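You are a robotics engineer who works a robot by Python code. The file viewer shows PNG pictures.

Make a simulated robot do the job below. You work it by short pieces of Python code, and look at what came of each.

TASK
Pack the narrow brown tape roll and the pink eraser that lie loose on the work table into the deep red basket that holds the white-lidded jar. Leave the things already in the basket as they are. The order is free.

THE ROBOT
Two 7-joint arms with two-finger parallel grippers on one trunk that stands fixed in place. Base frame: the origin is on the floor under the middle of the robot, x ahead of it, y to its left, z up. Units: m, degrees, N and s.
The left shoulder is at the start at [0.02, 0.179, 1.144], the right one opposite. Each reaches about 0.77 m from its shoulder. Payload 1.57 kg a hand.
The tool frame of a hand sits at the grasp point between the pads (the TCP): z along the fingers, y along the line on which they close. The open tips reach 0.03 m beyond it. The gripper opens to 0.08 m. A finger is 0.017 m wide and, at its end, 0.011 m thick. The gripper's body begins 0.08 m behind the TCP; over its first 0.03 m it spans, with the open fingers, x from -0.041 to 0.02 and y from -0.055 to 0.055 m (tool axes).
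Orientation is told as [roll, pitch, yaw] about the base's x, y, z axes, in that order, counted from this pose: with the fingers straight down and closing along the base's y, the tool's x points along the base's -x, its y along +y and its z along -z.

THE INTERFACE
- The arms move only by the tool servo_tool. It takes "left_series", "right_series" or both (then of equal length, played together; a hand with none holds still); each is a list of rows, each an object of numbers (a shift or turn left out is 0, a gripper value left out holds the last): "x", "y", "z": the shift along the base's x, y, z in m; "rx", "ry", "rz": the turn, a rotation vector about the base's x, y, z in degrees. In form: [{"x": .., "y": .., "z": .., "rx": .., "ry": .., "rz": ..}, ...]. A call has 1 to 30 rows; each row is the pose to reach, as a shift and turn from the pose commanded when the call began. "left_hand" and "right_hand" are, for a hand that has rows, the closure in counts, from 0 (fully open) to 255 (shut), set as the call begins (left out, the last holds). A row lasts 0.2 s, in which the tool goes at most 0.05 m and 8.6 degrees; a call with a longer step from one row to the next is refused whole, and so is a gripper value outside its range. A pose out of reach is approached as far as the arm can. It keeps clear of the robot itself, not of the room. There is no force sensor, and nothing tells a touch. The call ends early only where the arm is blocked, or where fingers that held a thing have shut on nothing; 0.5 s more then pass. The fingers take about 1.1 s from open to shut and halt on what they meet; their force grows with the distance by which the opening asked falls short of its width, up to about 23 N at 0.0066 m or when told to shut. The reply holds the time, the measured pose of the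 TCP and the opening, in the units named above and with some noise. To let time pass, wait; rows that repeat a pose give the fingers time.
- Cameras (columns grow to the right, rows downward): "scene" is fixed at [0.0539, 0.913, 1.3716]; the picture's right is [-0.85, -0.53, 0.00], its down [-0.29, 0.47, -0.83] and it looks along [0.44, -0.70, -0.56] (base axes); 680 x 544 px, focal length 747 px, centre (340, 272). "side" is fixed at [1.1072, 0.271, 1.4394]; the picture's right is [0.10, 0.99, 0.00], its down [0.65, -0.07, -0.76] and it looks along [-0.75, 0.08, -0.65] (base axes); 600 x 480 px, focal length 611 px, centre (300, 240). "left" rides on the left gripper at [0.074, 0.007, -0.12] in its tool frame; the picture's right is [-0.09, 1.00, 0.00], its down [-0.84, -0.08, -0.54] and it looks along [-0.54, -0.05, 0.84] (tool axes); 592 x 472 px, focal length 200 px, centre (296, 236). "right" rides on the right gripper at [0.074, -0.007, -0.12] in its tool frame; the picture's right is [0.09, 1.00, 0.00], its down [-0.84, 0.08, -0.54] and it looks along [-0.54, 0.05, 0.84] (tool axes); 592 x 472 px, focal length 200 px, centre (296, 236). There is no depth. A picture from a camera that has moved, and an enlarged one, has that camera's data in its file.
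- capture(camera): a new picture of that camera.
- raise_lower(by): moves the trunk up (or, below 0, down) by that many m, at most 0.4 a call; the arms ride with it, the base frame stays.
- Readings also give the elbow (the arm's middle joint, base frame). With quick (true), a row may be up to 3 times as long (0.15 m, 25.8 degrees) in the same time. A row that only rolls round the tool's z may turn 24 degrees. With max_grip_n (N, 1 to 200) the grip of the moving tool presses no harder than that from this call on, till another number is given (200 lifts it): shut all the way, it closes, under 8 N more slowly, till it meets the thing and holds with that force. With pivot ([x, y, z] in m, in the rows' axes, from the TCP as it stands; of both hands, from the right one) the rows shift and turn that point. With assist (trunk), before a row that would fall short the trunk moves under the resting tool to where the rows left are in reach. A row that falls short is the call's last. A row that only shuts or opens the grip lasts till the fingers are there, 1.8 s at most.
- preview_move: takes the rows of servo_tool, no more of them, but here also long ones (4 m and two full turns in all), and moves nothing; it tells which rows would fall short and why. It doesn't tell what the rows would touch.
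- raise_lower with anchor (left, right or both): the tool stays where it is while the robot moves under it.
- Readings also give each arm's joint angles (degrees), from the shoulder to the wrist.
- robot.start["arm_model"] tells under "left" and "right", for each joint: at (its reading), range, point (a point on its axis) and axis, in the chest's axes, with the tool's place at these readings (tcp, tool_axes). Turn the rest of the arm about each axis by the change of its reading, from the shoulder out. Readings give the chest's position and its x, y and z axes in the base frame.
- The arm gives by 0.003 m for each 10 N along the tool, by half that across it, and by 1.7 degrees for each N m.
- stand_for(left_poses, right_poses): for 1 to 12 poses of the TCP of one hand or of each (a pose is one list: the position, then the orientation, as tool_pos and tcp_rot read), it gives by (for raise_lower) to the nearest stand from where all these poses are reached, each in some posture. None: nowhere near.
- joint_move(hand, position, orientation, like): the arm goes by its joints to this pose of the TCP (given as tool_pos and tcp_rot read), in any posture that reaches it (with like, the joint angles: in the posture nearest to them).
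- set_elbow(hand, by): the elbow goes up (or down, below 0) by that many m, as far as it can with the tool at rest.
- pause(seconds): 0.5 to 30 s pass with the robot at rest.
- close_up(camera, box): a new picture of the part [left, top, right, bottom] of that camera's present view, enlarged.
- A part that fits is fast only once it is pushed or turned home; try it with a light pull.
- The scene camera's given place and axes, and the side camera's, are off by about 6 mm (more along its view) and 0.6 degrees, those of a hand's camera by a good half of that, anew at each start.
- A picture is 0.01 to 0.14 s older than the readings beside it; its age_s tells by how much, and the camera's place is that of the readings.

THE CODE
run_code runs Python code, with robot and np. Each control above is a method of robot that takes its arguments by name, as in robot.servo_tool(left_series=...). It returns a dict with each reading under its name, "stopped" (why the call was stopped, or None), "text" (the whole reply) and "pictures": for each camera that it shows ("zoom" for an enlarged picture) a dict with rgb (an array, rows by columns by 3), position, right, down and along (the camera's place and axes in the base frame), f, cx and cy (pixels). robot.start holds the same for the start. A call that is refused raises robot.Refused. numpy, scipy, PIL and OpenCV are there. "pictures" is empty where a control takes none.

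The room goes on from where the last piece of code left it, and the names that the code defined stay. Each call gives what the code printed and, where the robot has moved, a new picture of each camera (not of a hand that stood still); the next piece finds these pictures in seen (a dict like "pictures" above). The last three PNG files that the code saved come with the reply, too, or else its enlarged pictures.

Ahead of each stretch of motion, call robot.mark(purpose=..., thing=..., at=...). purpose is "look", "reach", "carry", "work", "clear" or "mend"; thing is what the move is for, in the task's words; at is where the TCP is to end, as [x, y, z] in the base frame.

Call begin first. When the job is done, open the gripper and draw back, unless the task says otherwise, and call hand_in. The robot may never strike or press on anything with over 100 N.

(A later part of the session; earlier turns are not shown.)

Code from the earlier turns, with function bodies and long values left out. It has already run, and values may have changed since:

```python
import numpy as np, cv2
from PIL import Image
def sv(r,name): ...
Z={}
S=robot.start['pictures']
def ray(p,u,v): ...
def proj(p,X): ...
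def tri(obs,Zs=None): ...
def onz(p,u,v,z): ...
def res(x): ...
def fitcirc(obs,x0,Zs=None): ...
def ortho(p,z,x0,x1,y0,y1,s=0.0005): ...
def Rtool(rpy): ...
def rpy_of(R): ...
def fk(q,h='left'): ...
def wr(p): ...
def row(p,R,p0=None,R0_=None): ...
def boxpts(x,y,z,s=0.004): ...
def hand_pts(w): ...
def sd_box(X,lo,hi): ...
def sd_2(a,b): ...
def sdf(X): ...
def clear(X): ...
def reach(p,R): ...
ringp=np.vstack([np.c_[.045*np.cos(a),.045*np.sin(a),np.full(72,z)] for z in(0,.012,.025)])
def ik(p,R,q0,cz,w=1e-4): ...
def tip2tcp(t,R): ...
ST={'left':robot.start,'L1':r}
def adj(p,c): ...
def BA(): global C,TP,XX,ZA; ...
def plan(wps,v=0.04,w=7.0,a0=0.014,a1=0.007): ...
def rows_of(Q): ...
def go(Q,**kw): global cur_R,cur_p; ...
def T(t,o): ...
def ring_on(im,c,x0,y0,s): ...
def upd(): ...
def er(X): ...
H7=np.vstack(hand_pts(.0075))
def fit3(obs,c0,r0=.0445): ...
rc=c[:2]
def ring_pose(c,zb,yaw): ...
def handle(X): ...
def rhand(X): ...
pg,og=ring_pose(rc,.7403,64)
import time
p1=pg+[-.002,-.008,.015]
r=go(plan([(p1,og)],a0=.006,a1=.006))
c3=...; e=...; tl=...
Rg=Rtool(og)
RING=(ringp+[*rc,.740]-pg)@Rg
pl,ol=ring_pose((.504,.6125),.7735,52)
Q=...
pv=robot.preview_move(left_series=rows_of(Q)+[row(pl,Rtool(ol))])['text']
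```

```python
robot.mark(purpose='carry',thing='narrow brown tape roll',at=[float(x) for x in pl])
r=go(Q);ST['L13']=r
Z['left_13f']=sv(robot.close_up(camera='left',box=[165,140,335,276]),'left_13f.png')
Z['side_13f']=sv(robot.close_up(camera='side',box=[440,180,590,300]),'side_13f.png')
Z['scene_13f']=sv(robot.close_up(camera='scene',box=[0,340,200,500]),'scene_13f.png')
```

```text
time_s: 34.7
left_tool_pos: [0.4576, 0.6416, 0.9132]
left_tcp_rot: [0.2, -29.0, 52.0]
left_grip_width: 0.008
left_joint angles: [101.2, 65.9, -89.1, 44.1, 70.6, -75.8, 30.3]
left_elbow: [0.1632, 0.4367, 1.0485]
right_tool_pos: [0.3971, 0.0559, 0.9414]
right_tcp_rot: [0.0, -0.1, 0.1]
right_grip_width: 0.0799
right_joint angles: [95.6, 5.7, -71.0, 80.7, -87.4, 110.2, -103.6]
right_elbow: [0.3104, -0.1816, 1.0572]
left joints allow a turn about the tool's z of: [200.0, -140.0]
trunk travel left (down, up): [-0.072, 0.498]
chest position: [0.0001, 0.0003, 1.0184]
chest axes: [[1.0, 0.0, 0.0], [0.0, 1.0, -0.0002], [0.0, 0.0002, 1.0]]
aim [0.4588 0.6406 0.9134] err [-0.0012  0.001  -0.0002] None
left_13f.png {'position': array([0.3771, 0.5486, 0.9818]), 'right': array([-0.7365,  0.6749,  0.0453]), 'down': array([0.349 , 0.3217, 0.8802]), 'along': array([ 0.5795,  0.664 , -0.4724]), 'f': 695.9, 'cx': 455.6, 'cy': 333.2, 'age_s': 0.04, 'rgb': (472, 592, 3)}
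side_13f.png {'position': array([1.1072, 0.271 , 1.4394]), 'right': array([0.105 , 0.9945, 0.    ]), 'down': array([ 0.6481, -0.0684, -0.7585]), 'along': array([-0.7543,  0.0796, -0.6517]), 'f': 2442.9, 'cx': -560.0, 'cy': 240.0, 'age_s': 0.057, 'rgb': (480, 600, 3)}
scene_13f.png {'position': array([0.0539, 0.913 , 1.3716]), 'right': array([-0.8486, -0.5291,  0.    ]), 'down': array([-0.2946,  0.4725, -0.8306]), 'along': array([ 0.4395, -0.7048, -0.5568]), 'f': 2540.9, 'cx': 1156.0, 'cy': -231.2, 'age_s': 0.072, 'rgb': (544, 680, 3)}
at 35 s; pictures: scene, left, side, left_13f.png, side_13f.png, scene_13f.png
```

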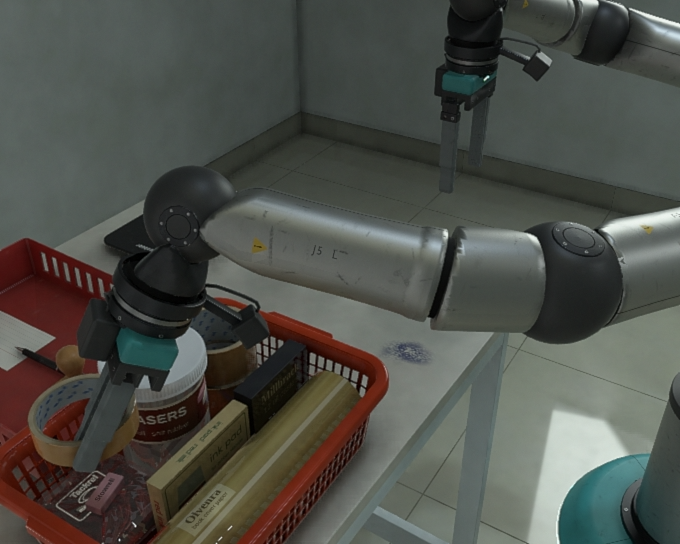

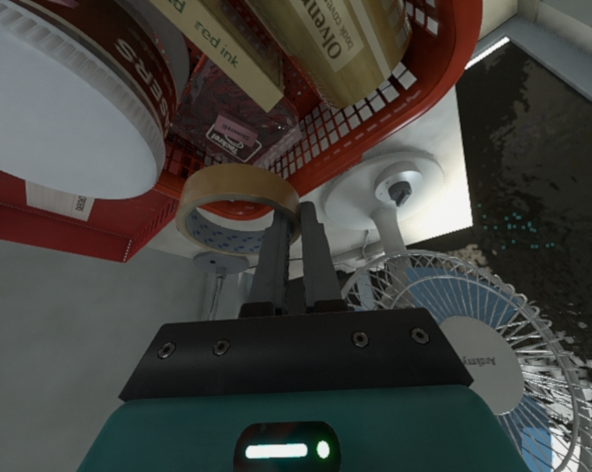

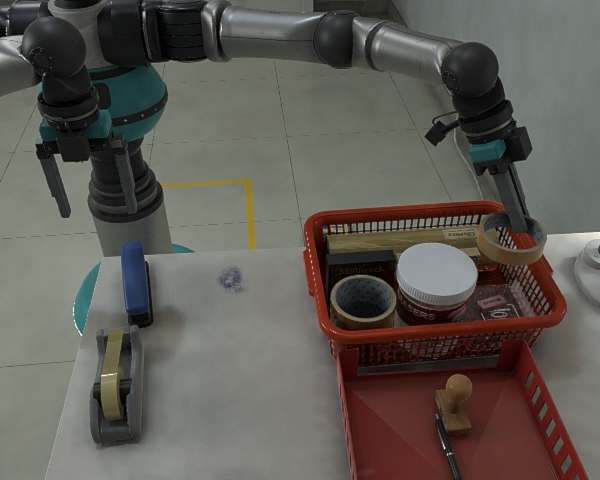

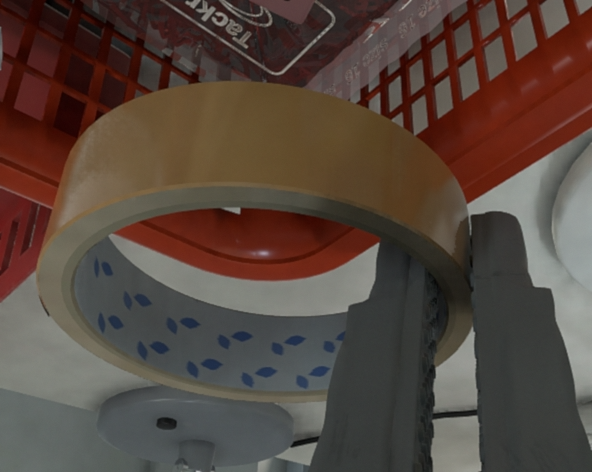

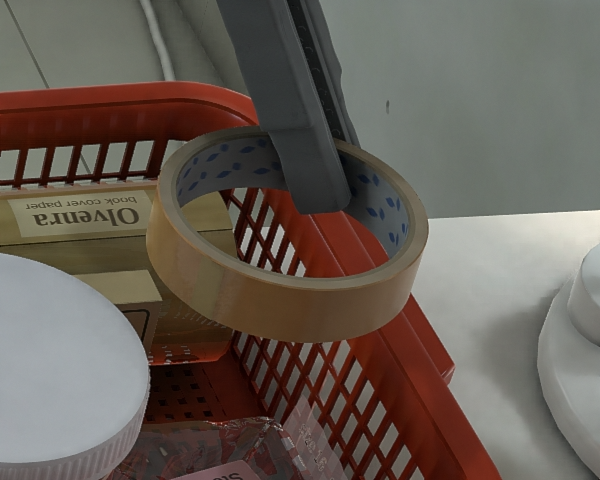

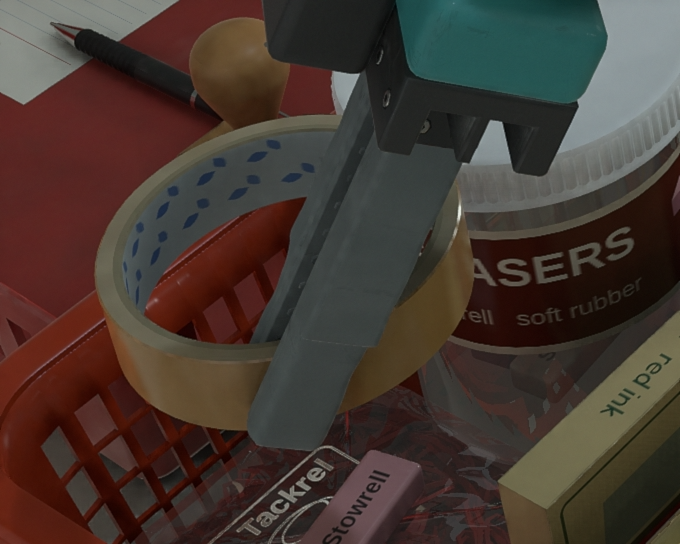

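```python
upd()
c3,tl,e=fit3({'side_13f':[(157,190),(428,225),(320,290),(240,126),(200,253),(390,166)],'scene_13f':[(94,275),(310,114),(220,362),(140,188),(130,340)]},[.496,.622,.906]);print(c3,tl,e)
dv=c3-[.496,.622,.906];print(dv)
pl,ol=ring_pose((.504,.6115),.7738,52)
Q=plan([ring_pose((.502,.620),.84,52),ring_pose((.504,.616),.81,52),(pl,ol)],v=.018,a0=.006,a1=.003)
for q in Q:
    R=Rtool(q[3:]);X=np.vstack([H7,RING])@R.T+q[:3];print(q[:3],clear(X),er(X))
pv=robot.preview_move(left_series=rows_of(Q))['text'];print(pv)
if pv.startswith('every') and np.abs(dv).max()<.003:
    robot.mark(purpose='carry',thing='narrow brown tape roll',at=[float(x) for x in pl])
    r=go(Q);ST['L14']=r
    Z['left_14f']=sv(robot.close_up(camera='left',box=[165,140,365,300]),'left_14f.png')
    Z['side_14f']=sv(robot.close_up(camera='side',box=[440,250,550,338]),'side_14f.png')
    Z['scene_14f']=sv(robot.close_up(camera='scene',box=[20,415,181,544]),'scene_14f.png')
```

```text
[0.4946 0.6214 0.9068] [-0.4311 -0.067 ] [ 0.2 -0.1 -0.3 -0.1  0.2  0.1  0.4  0.2 -0.5 -0.5  0.8]
[-0.0014 -0.0006  0.0008]
[0.4593 0.6406 0.9104] {'jar': 15.7, 'ink': 53.8, 'paper': 76.9, 'wall': 45.4} 95.6
[0.4608 0.6404 0.9021] {'jar': 15.1, 'ink': 45.6, 'paper': 70.9, 'wall': 37.3} 87.4
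[0.4628 0.6397 0.8885] {'jar': 13.9, 'ink': 32.4, 'paper': 61.6, 'wall': 24.4} 74.0
[0.4647 0.6386 0.8716] {'jar': 12.4, 'ink': 17.0, 'paper': 51.1, 'wall': 11.6} 57.7
[0.4662 0.6366 0.8548] {'jar': 10.1, 'ink': 9.1, 'paper': 42.4, 'wall': 10.3} 42.2
[0.4668 0.6344 0.8399] {'jar': 7.9, 'ink': 9.3, 'paper': 36.3, 'wall': 9.6} 28.7
[0.4668 0.6328 0.8276] {'jar': 6.4, 'ink': 9.1, 'paper': 32.5, 'wall': 8.8} 18.2
[0.4668 0.6316 0.818 ] {'jar': 5.2, 'ink': 8.9, 'paper': 28.3, 'wall': 8.1} 11.4
[0.4668 0.6308 0.8111] {'jar': 4.4, 'ink': 8.8, 'paper': 25.2, 'wall': 7.6} 7.8
[0.4668 0.6303 0.8068] {'jar': 3.9, 'ink': 7.9, 'paper': 23.5, 'wall': 7.3} 7.1
[0.4668 0.6301 0.8052] {'jar': 3.7, 'ink': 7.0, 'paper': 23.0, 'wall': 7.2} 7.0
every row is in reach
time_s: 37.4
left_tool_pos: [0.4665, 0.6296, 0.8044]
left_tcp_rot: [0.2, -29.0, 52.0]
left_grip_width: 0.008
left_joint angles: [87.3, 67.1, -93.6, 48.7, 75.3, -61.1, 39.0]
left_elbow: [0.158, 0.4355, 1.0091]
right_tool_pos: [0.3972, 0.0558, 0.9414]
right_tcp_rot: [0.0, -0.1, 0.1]
right_grip_width: 0.0799
right_joint angles: [95.6, 5.7, -71.0, 80.7, -87.4, 110.2, -103.6]
right_elbow: [0.3104, -0.1816, 1.0572]
left joints allow a turn about the tool's z of: [210.0, -130.0]
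trunk travel left (down, up): [-0.072, 0.498]
chest position: [0.0004, 0.0008, 1.0176]
chest axes: [[1.0, 0.0, 0.0], [0.0, 1.0, 0.0], [0.0, 0.0, 1.0]]
aim [0.4668 0.6301 0.8052] err [-0.0003 -0.0005 -0.0008] None
left_14f.png {'position': array([0.386 , 0.5367, 0.8719]), 'right': array([-0.737 ,  0.6744,  0.0455]), 'down': array([0.3473, 0.32  , 0.8815]), 'along': array([ 0.5799,  0.6653, -0.4701]), 'f': 591.5, 'cx': 387.4, 'cy': 283.2, 'age_s': 0.046, 'rgb': (472, 592, 3)}
side_14f.png {'position': array([1.1072, 0.271 , 1.4394]), 'right': array([0.105 , 0.9945, 0.    ]), 'down': array([ 0.6481, -0.0684, -0.7585]), 'along': array([-0.7543,  0.0796, -0.6517]), 'f': 3331.3, 'cx': -763.6, 'cy': -54.5, 'age_s': 0.097, 'rgb': (480, 600, 3)}
scene_14f.png {'position': array([0.0539, 0.913 , 1.3716]), 'right': array([-0.8486, -0.5291,  0.    ]), 'down': array([-0.2946,  0.4725, -0.8306]), 'along': array([ 0.4395, -0.7048, -0.5568]), 'f': 3151.5, 'cx': 1350.0, 'cy': -603.0, 'age_s': 0.112, 'rgb': (544, 680, 3)}
at 37 s; pictures: scene, left, side, left_14f.png, side_14f.png, scene_14f.png
```

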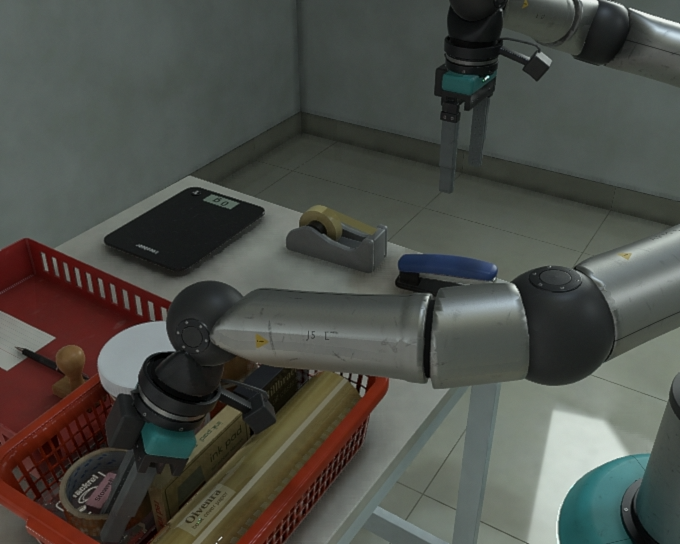

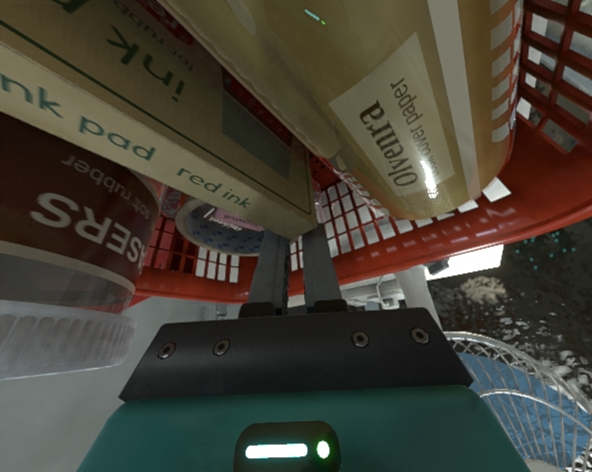

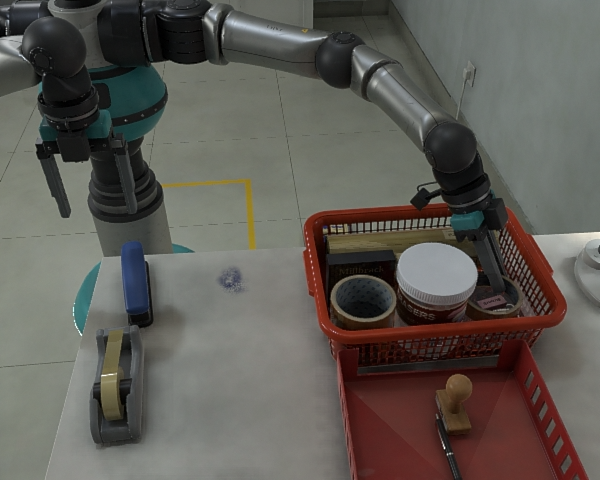

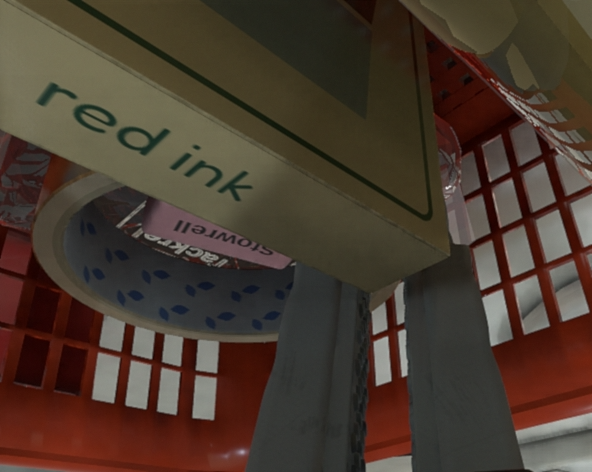

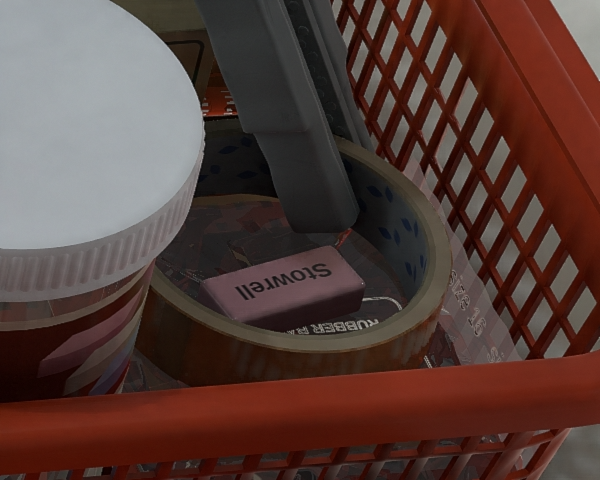

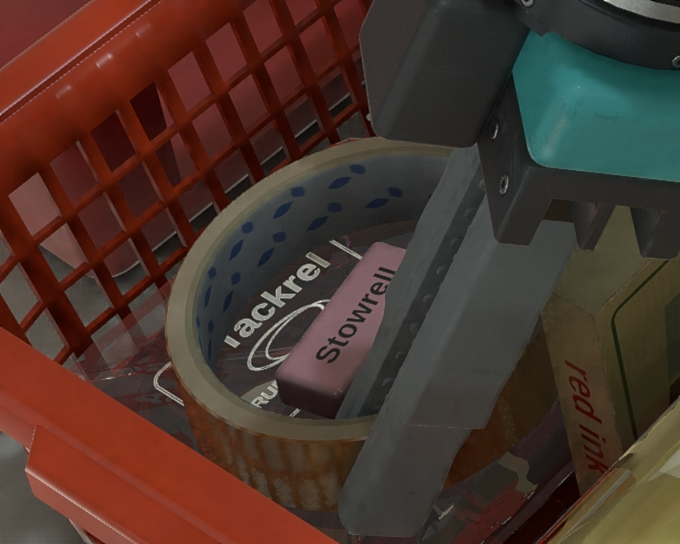

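```python
pend=np.array([.39,.53,1.0])
robot.mark(purpose='clear',thing='narrow brown tape roll',at=[float(x) for x in pend])
r=robot.servo_tool(left_series=[{}],left_hand=207);print(r['left_grip_width'])
assert r['left_grip_width']>0.013
H15=np.vstack(hand_pts(.015))
Q=plan([(pl+[0,0,.035],ol),(pl+[-.002,0,.07],ol),(pl+[-.012,-.01,.105],ol)],v=.03,a0=.007,a1=.014)
print(min(min(clear(H15@Rtool(q[3:]).T+q[:3]).values()) for q in Q))
r=go(Q)
if r['stopped'] is None:
    Q=plan([(pl+[-.04,-.045,.16],[0,-25,46]),(pend,[0,-20,38])],v=.03)
    print(min(min(clear(np.vstack(hand_pts(.08))@Rtool(q[3:]).T+q[:3]).values()) for q in Q))
    z=robot.close_up(camera='side',box=[440,250,550,338])['pictures']['zoom']['rgb'].astype(float)
    g=lambda a:(lambda b:(b-b.mean())/b.std())(a[280:370,170:450].mean(2))
    ncc=(g(z)*g(Z['side_14f']['rgb'].astype(float))).mean();ncc0=(g(z)*g(Z['side_8c']['rgb'].astype(float))).mean();print('roll stayed',ncc,ncc0)
    if ncc>ncc0: r=go(Q,left_hand=0)
Z['side_15f']=sv(robot.close_up(camera='side',box=[440,250,550,338]),'side_15f.png')
Z['scene_15f']=sv(robot.close_up(camera='scene',box=[20,415,181,544]),'scene_15f.png')
a=robot.capture(camera='side')['pictures']['side']['rgb'].astype(int);b=S['side']['rgb'].astype(int)
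Image.fromarray(np.clip(np.abs(a-b)*4,0,255).astype(np.uint8)).resize((900,720)).save('diff.png')
```

```text
0.0149
6.8
time_s: 39.6
left_tool_pos: [0.4551, 0.6196, 0.9097]
left_tcp_rot: [0.1, -29.1, 52.0]
left_grip_width: 0.0149
left_joint angles: [100.4, 69.8, -88.5, 54.8, 69.0, -77.8, 37.0]
left_elbow: [0.1461, 0.4406, 1.0408]
right_tool_pos: [0.3971, 0.0558, 0.9414]
right_tcp_rot: [0.0, -0.1, 0.1]
right_grip_width: 0.0799
right_joint angles: [95.6, 5.7, -71.0, 80.7, -87.4, 110.2, -103.6]
right_elbow: [0.3104, -0.1816, 1.0572]
left joints allow a turn about the tool's z of: [210.0, -130.0]
trunk travel left (down, up): [-0.072, 0.498]
chest position: [0.0003, 0.0008, 1.0176]
chest axes: [[1.0, 0.0, 0.0001], [0.0, 1.0, 0.0], [-0.0001, 0.0, 1.0]]
aim [0.4548 0.6201 0.9102] err [ 0.0003 -0.0005 -0.0005] None
31.4
roll stayed 0.9504162125545441 0.6012575124357338
time_s: 41.5
left_tool_pos: [0.3893, 0.5293, 1.0001]
left_tcp_rot: [0.1, -20.2, 38.2]
left_grip_width: 0.0798
left_joint angles: [115.7, 77.4, -85.1, 77.8, 76.1, -104.2, 33.7]
left_elbow: [0.1028, 0.4569, 1.0588]
right_tool_pos: [0.3971, 0.0558, 0.9414]
right_tcp_rot: [0.0, -0.1, 0.1]
right_grip_width: 0.0799
right_joint angles: [95.7, 5.6, -70.9, 80.6, -87.4, 110.2, -103.6]
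right_elbow: [0.3108, -0.1808, 1.0581]
left joints allow a turn about the tool's z of: [200.0, -140.0]
trunk travel left (down, up): [-0.072, 0.498]
chest position: [-0.0, -0.0001, 1.0184]
chest axes: [[1.0, 0.0, 0.0001], [0.0, 1.0, 0.0001], [-0.0001, -0.0001, 1.0]]
aim [0.39 0.53 1.  ] err [-0.0007 -0.0007  0.0001] None
side_15f.png {'position': array([1.1072, 0.271 , 1.4394]), 'right': array([0.105 , 0.9945, 0.    ]), 'down': array([ 0.6481, -0.0684, -0.7585]), 'along': array([-0.7543,  0.0796, -0.6517]), 'f': 3331.3, 'cx': -763.6, 'cy': -54.5, 'age_s': 0.097, 'rgb': (480, 600, 3)}
scene_15f.png {'position': array([0.0539, 0.913 , 1.3716]), 'right': array([-0.8486, -0.5291,  0.    ]), 'down': array([-0.2946,  0.4725, -0.8306]), 'along': array([ 0.4395, -0.7048, -0.5568]), 'f': 3151.5, 'cx': 1350.0, 'cy': -603.0, 'age_s': 0.113, 'rgb': (544, 680, 3)}
at 42 s; pictures: scene, left, side, side_15f.png, scene_15f.png, diff.png
```

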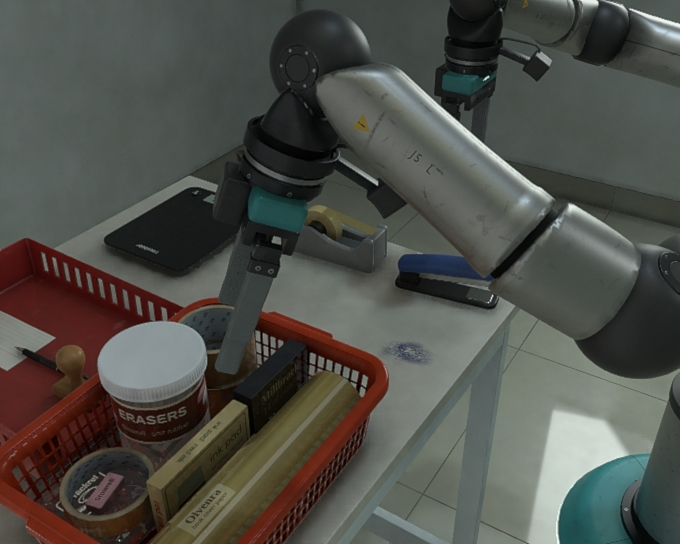

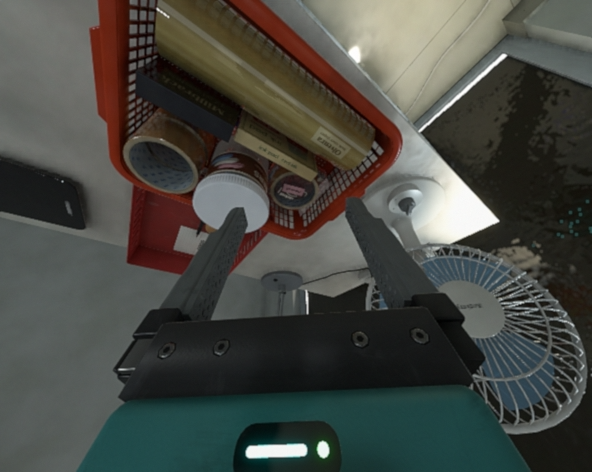

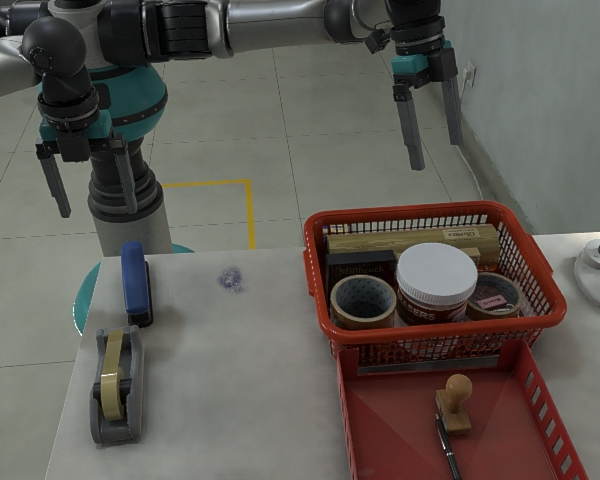

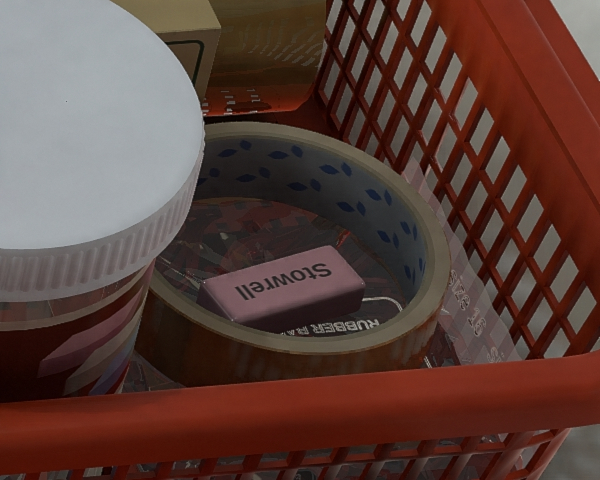

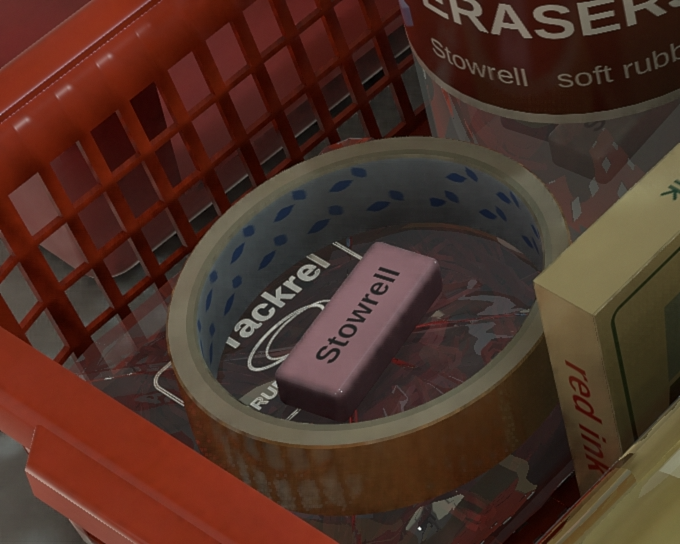

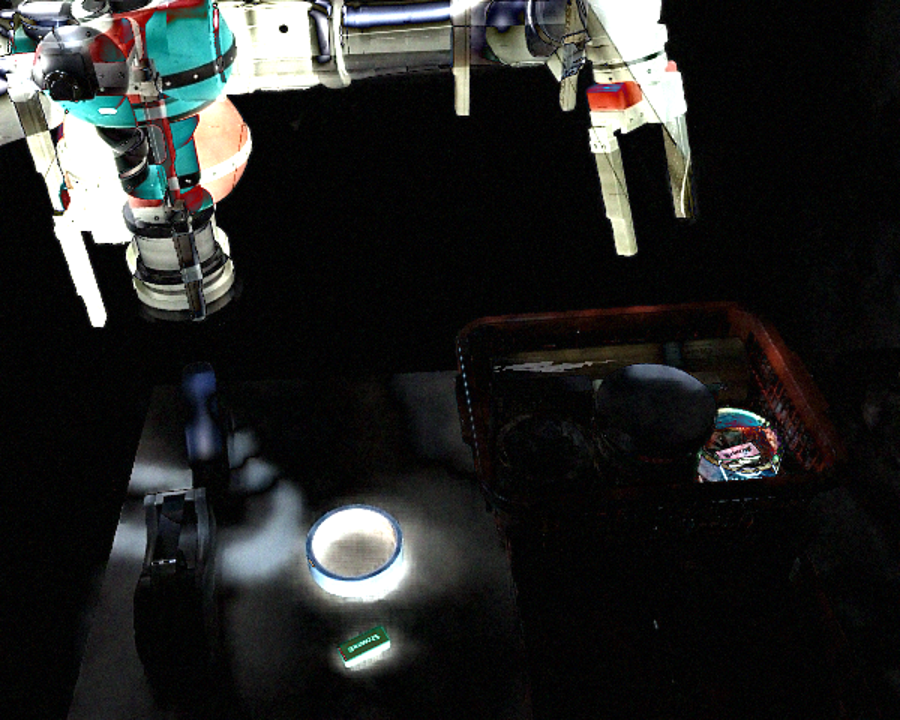

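Request:
hand_in()

```text
Handed in.
```

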